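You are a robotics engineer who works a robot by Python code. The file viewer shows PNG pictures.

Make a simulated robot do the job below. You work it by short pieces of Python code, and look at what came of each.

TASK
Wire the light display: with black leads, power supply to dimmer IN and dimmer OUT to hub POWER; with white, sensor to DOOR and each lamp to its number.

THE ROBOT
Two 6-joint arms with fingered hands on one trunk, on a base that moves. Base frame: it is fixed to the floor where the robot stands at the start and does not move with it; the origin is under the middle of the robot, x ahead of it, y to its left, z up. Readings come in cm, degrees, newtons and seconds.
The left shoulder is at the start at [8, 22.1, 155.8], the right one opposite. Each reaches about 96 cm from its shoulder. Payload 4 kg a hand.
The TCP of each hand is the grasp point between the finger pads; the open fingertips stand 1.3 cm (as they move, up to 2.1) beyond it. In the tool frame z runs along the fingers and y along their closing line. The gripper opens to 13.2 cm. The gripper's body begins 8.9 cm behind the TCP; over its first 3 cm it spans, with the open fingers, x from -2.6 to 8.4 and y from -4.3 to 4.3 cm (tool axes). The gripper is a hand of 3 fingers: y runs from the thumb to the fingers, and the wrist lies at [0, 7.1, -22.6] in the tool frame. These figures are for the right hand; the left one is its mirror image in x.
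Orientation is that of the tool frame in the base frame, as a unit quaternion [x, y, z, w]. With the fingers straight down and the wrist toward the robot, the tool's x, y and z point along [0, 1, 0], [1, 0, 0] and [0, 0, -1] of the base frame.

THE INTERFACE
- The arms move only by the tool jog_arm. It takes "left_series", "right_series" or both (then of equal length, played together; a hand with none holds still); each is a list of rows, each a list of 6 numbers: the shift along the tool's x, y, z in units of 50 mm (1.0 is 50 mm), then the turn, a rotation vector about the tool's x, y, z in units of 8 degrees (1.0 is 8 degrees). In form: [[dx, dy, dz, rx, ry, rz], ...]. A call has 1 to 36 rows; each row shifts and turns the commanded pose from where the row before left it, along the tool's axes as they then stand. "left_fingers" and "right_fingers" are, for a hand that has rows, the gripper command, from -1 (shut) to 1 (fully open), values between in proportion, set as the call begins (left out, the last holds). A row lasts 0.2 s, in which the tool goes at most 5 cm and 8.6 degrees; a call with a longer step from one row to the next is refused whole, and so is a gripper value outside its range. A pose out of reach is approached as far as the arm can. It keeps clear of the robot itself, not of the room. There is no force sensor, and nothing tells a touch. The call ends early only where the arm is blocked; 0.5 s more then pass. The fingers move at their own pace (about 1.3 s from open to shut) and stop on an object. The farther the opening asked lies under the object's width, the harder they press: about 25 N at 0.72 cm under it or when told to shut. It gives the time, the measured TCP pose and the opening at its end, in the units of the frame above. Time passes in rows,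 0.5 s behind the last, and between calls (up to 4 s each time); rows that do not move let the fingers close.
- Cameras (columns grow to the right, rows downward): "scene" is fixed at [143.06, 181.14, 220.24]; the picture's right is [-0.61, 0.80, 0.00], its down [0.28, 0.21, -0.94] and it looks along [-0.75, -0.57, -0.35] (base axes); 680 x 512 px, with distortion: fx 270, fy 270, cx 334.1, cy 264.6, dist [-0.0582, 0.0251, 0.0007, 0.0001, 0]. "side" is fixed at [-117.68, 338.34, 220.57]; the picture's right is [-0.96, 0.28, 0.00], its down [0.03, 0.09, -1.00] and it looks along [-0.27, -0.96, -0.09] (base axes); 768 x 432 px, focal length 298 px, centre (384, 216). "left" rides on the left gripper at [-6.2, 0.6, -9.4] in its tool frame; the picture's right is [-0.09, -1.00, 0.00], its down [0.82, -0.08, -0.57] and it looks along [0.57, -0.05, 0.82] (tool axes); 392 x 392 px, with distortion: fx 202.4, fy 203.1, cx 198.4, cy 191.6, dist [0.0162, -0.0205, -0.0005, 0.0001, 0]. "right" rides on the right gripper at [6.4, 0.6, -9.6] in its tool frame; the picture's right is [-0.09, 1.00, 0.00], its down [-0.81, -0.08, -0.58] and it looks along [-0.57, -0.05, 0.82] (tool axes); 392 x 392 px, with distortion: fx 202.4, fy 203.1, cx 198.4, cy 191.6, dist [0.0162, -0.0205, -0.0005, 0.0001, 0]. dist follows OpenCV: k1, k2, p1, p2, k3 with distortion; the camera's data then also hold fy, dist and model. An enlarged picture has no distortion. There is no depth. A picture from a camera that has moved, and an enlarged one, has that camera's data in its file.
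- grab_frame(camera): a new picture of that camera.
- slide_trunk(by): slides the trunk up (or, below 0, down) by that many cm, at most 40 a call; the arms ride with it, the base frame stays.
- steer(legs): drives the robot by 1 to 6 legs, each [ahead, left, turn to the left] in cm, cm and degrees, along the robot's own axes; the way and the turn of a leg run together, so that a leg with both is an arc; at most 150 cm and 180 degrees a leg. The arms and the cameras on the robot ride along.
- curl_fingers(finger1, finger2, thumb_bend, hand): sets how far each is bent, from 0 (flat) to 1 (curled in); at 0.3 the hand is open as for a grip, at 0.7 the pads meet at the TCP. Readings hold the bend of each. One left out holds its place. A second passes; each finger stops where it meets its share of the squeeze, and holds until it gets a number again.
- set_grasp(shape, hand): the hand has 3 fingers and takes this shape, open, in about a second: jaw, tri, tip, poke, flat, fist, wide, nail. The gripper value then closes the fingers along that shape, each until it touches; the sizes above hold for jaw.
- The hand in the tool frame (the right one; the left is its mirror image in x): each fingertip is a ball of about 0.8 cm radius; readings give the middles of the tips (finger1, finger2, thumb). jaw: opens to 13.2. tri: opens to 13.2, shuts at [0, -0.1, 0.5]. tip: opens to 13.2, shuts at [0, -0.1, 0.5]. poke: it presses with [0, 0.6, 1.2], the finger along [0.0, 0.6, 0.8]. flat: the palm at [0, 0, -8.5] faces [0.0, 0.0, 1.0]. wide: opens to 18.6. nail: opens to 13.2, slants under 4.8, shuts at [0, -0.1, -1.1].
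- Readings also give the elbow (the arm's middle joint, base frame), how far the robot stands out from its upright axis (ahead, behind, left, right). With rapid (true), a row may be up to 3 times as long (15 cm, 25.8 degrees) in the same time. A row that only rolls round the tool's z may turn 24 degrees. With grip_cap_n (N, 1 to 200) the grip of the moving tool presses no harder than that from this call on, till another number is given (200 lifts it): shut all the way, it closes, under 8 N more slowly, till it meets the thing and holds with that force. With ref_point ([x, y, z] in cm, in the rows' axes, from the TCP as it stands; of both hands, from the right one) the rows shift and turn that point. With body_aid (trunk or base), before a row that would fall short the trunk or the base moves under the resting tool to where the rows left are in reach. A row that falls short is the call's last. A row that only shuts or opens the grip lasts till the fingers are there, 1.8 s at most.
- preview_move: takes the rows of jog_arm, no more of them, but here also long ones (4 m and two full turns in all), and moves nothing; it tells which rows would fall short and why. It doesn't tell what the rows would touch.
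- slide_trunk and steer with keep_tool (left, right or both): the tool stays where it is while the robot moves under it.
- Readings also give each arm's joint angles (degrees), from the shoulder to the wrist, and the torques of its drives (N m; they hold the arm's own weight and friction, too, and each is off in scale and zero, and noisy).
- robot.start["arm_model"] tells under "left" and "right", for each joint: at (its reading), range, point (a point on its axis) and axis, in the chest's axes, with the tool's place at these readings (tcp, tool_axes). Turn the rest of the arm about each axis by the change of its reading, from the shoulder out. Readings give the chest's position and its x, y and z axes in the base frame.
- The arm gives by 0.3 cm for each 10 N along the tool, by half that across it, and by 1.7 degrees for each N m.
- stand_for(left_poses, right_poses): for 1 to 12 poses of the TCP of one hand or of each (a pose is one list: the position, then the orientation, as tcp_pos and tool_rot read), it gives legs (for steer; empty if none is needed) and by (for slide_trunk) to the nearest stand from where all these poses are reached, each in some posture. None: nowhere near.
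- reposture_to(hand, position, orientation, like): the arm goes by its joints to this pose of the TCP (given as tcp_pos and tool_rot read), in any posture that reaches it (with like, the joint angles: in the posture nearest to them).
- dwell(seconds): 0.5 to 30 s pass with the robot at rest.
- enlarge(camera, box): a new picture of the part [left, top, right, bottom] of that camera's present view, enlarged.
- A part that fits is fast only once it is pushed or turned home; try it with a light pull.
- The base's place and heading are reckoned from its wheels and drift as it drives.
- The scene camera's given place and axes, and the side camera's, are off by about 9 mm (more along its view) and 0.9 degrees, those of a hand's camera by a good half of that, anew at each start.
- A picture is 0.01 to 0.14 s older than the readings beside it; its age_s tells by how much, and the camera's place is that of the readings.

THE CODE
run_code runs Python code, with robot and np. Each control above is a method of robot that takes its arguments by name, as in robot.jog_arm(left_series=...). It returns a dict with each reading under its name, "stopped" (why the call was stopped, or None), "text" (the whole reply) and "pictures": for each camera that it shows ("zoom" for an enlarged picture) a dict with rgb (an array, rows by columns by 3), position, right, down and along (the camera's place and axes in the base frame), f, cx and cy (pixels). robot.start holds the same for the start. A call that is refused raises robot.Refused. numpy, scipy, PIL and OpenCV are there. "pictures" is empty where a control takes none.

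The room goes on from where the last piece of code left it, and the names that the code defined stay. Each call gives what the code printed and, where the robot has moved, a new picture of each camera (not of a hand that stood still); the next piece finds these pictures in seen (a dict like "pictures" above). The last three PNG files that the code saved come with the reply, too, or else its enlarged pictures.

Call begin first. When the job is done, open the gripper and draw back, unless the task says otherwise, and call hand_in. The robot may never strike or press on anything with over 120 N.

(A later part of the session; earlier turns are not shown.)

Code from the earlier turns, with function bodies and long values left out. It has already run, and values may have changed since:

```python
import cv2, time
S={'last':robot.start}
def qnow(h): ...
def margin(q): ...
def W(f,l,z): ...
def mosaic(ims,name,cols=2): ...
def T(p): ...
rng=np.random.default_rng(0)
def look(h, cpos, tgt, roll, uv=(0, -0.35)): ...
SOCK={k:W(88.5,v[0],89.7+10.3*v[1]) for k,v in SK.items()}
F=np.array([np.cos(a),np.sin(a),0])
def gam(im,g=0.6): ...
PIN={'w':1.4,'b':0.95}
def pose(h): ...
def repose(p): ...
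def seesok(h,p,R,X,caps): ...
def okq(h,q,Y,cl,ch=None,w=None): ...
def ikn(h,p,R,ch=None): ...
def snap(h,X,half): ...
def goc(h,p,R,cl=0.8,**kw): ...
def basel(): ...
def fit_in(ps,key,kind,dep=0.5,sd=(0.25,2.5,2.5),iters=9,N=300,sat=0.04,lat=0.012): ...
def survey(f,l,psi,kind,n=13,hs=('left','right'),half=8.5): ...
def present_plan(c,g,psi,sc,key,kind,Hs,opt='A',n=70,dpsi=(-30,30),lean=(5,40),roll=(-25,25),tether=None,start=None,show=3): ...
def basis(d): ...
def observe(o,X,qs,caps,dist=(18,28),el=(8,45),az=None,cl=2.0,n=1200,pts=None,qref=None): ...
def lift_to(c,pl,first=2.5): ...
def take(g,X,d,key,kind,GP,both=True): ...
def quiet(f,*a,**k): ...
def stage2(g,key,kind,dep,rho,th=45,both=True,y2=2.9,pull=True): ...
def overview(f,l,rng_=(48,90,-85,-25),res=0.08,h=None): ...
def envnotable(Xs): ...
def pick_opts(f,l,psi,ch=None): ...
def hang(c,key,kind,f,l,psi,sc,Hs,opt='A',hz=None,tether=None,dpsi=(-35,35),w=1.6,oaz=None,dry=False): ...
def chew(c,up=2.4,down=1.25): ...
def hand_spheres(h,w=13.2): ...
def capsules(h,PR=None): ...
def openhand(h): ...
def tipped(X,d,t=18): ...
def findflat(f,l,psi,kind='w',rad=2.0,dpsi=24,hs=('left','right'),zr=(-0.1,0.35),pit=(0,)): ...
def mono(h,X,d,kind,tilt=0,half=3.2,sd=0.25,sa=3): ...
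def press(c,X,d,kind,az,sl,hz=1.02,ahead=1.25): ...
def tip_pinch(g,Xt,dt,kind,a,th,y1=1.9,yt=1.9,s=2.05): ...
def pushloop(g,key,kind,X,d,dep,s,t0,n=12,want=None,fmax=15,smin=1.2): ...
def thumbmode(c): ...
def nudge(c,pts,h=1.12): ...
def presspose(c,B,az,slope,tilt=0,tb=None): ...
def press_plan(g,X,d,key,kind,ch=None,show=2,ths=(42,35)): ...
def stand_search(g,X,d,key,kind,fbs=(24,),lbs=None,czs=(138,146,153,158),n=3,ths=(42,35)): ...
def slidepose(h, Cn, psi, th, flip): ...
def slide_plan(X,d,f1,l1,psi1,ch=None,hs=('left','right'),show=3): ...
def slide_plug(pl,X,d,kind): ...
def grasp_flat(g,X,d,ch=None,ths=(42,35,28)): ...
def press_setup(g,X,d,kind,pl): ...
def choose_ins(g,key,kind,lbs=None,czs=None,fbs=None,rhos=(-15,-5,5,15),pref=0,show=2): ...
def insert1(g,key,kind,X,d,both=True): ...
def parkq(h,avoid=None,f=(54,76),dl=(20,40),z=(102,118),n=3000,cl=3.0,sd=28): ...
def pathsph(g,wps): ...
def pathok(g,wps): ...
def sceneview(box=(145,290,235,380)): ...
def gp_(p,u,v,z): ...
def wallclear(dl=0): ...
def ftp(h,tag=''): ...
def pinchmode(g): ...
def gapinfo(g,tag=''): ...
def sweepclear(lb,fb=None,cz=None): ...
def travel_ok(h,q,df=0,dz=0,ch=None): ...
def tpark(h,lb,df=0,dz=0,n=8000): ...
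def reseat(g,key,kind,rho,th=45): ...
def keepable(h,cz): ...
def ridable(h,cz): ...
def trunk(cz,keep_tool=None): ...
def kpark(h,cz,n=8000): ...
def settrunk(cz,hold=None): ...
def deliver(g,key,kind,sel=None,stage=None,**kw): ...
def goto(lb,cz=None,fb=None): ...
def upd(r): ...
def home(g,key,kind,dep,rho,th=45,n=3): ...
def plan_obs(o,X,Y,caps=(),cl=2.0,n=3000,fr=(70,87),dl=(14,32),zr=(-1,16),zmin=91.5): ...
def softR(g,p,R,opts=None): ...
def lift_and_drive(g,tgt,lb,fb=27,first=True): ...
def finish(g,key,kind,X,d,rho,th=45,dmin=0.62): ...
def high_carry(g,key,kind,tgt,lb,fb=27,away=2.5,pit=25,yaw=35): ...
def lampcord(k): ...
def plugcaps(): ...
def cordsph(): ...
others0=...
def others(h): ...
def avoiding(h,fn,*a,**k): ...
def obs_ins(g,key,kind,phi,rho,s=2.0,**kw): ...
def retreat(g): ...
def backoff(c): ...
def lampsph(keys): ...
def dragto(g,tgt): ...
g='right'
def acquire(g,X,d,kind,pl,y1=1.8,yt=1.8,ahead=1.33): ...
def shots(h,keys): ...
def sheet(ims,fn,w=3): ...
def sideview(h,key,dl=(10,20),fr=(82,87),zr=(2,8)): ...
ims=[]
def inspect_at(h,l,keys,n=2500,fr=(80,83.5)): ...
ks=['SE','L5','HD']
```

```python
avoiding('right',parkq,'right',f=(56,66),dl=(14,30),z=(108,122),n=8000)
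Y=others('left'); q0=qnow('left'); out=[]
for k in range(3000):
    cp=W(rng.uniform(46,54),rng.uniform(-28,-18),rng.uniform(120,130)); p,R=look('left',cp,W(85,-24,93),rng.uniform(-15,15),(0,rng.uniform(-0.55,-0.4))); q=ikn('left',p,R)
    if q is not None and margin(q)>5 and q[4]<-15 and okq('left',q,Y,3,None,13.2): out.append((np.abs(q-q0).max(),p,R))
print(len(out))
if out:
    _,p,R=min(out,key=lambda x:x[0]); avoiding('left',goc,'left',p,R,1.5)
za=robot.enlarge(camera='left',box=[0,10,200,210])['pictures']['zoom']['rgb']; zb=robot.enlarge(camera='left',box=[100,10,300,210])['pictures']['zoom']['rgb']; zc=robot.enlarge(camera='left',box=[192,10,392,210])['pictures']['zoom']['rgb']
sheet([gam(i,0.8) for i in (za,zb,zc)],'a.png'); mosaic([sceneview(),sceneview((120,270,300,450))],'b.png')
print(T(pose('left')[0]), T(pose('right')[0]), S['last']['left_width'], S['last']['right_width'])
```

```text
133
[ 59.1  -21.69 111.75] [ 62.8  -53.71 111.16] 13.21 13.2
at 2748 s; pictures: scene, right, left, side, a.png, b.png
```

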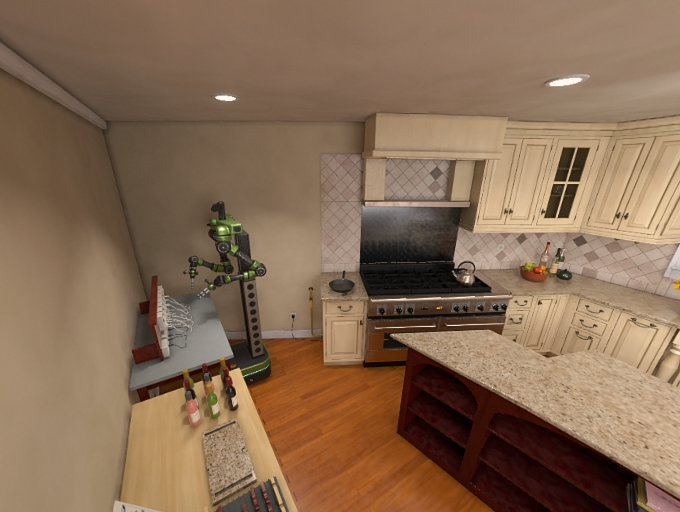

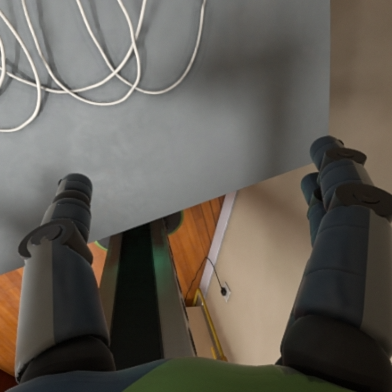

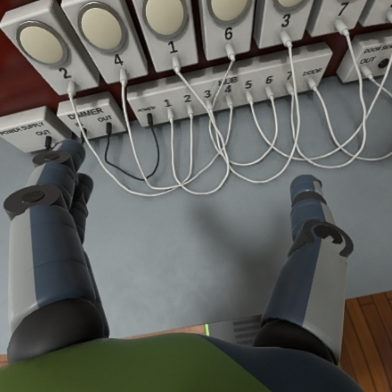

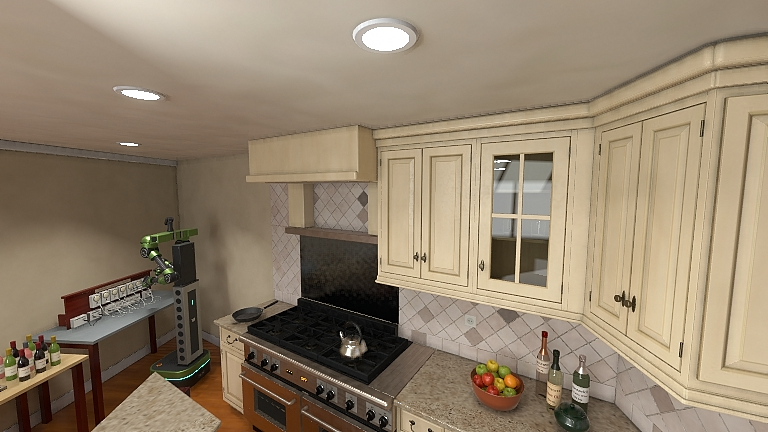

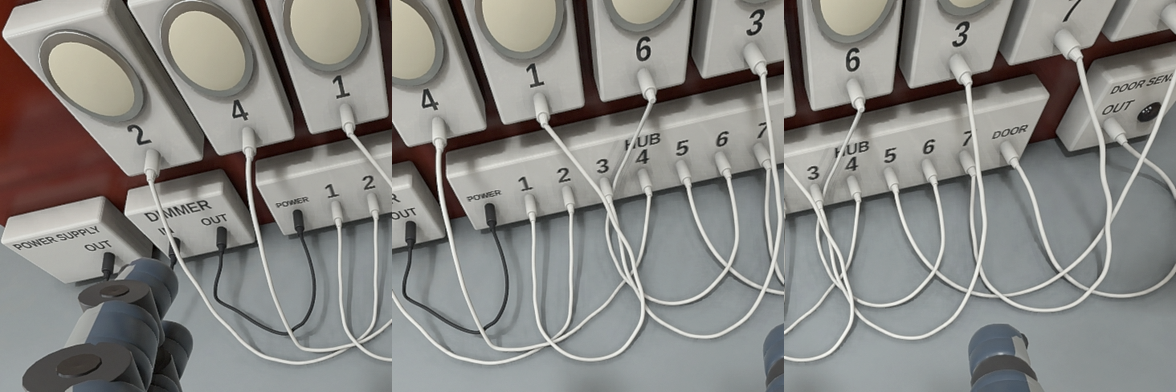

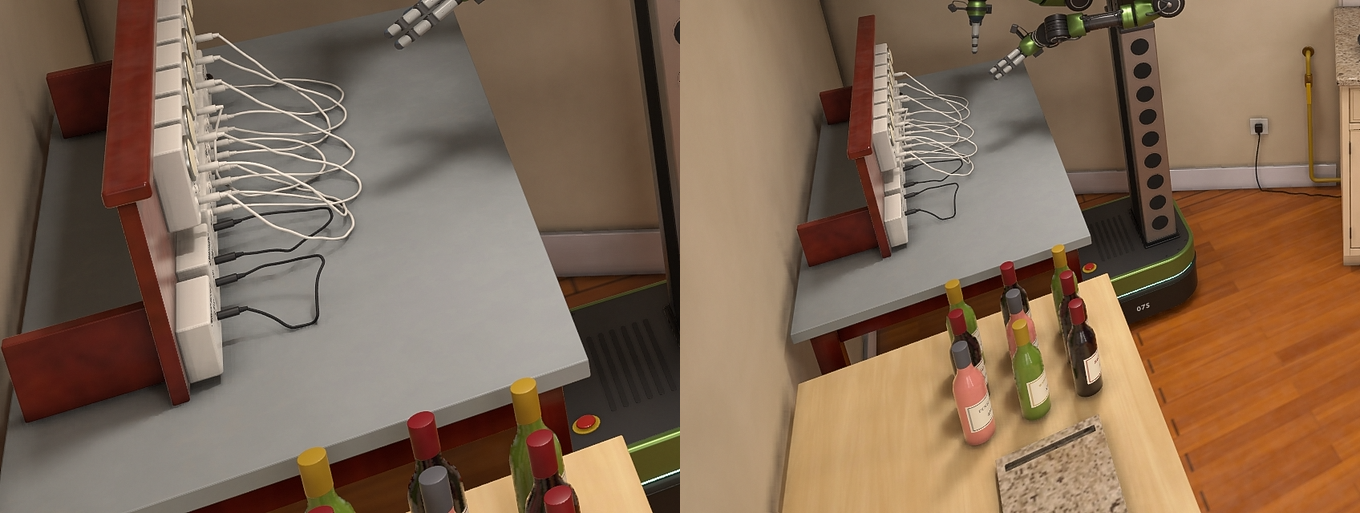

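```python
from PIL import Image
r = robot.dwell(seconds=1.0)
print(r["text"][:1500])
for cam in ["left","right","scene"]:
    g = robot.grab_frame(camera=cam)
    im = Image.fromarray(g["pictures"][cam]["rgb"])
    im = im.resize((im.width*2, im.height*2), Image.LANCZOS)
    im.save(f"final_{cam}.png")
```

```text
time: 2749.0
left_tcp_pos: [47.45, -42.14, 111.74]
left_tool_rot: [0.298, 0.816, -0.057, 0.492]
left_width: 13.21
left_shape: jaw
left_bend: [0.3, 0.3, 0.3]
left_fingertips: [[-1.2, 7.38, 0.51], [1.19, 7.44, 0.52], [0.06, -7.48, 0.33]]
left_joint angles: [-10.6, -53.7, 0.0, 140.6, 49.2, -47.4, 39.9]
left_joint torques: [0.47, -6.7, -1.06, 8.68, 0.53, 0.59, 0.09]
left_elbow: [5.59, -8.52, 130.23]
right_tcp_pos: [39.21, -73.3, 111.16]
right_tool_rot: [0.953, -0.245, 0.063, 0.169]
right_width: 13.2
right_shape: jaw
right_bend: [0.3, 0.3, 0.22]
right_fingertips: [[1.19, 7.38, 0.55], [-1.25, 7.35, 0.5], [0.04, -7.48, 0.47]]
right_joint angles: [-7.9, -15.6, 0.0, 139.8, 20.7, -106.7, 109.0]
right_joint torques: [1.7, 2.16, -0.03, 5.08, 0.15, 0.32, -0.09]
right_elbow: [5.76, -63.24, 118.44]
trunk travel left (down, up): [-80.7, 3.3]
robot x, y, heading: [13.01, -41.34, -22.7]
stands out: [43.2, 29.0, 33.1, 30.2]
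chest position: [13.0, -41.53, 155.48]
chest axes: [[0.9229, -0.3849, -0.0001], [0.3849, 0.9229, -0.0001], [0.0001, 0.0, 1.0]]
at 2749 s; pictures: scene, side, final_left.png, final_right.png, final_scene.png
```

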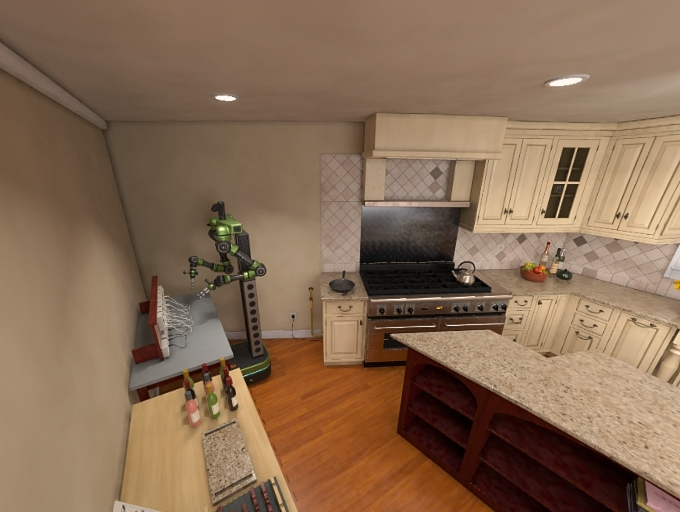

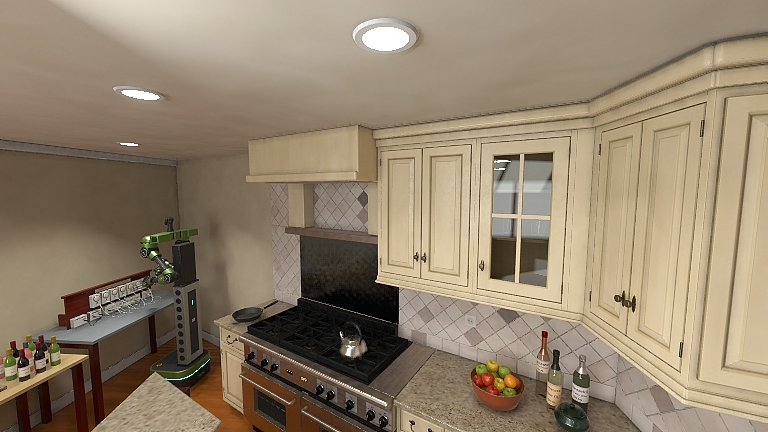

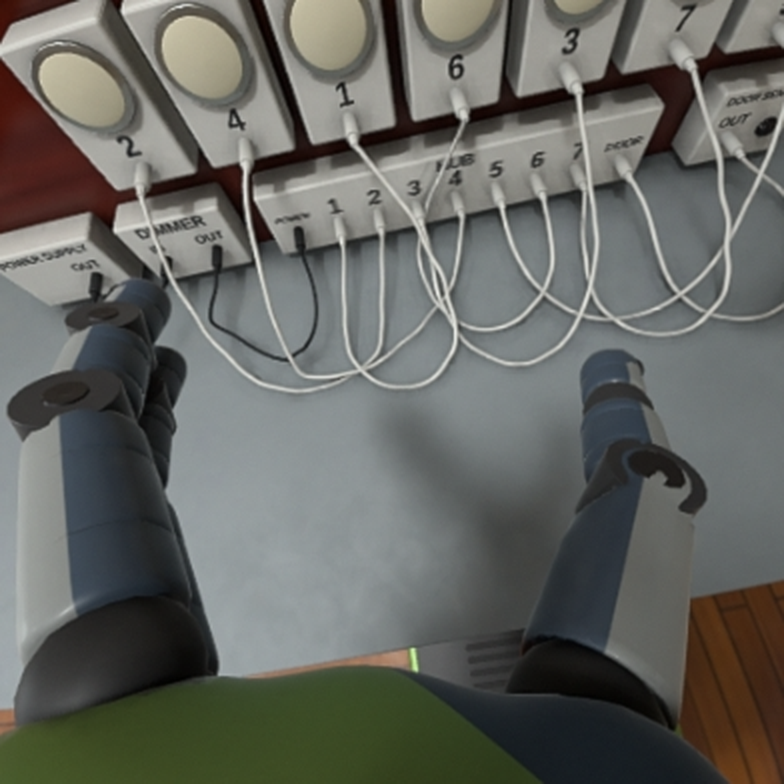

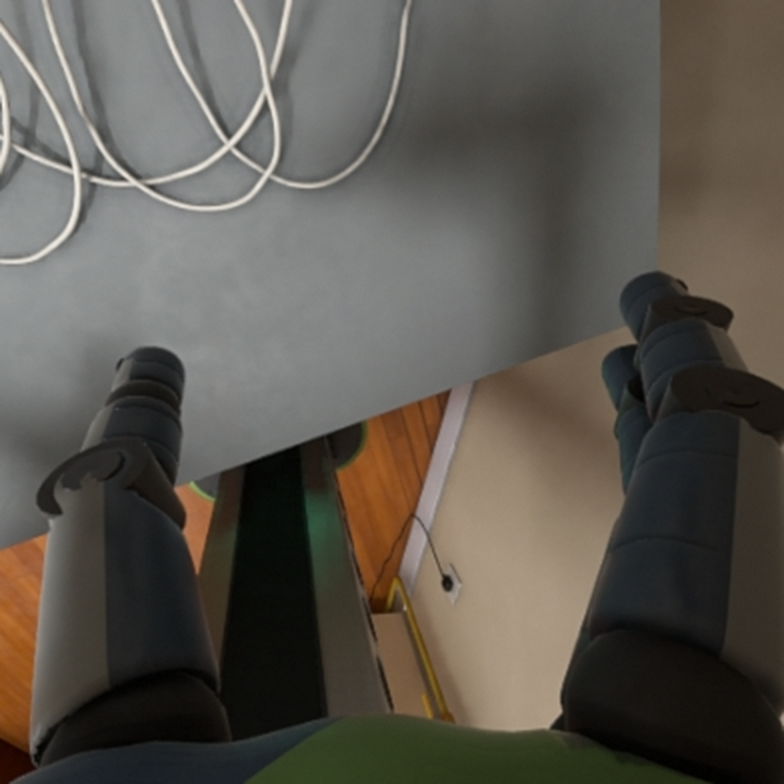

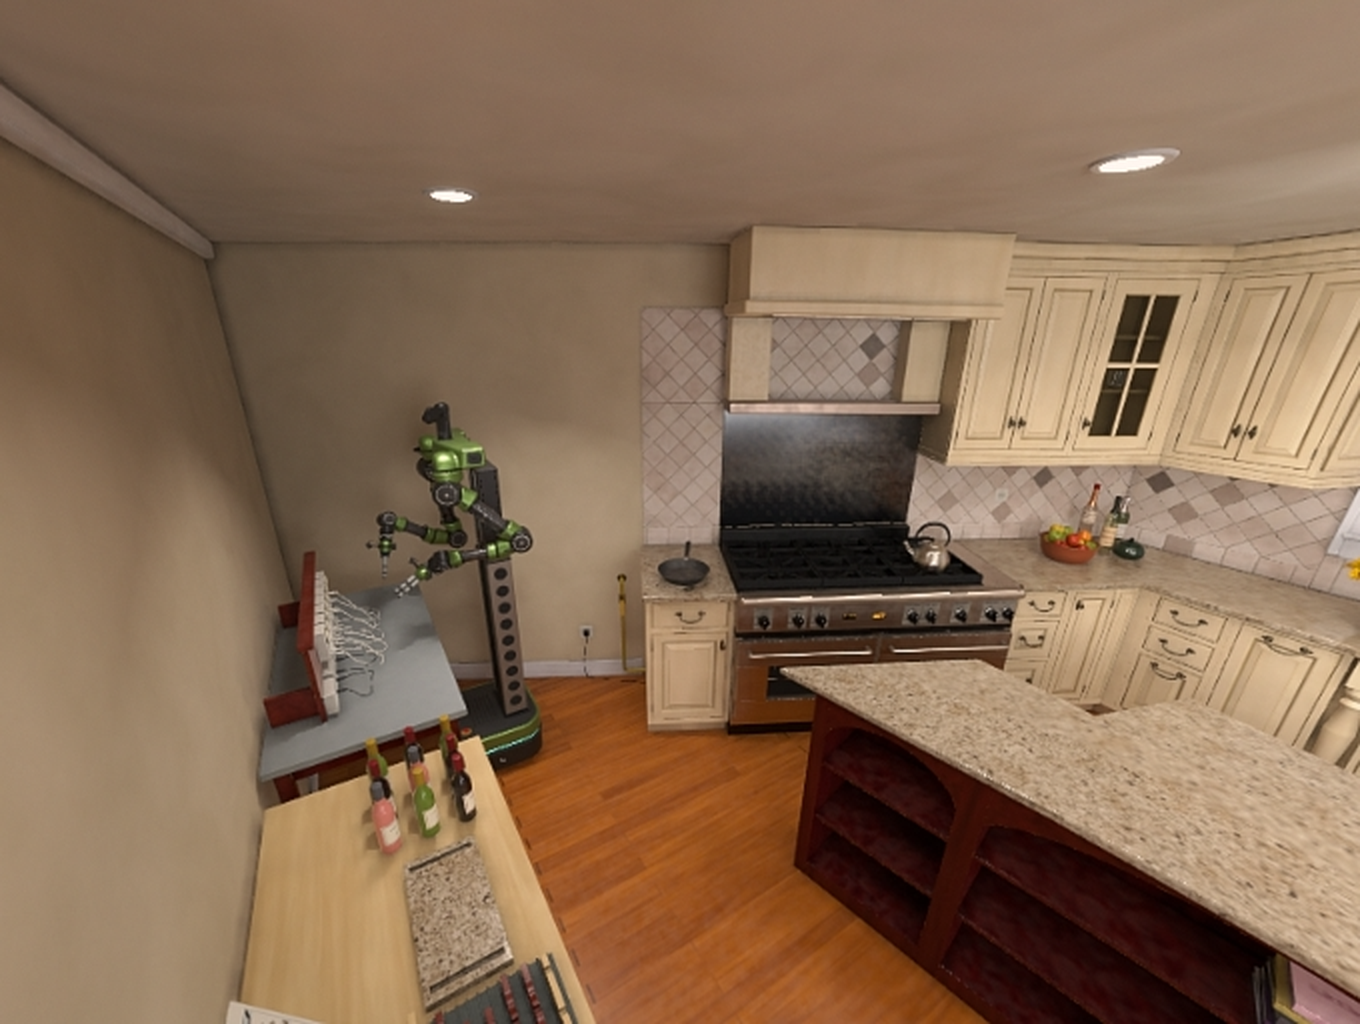

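Request:
hand_in()

```text
Handed in.
```

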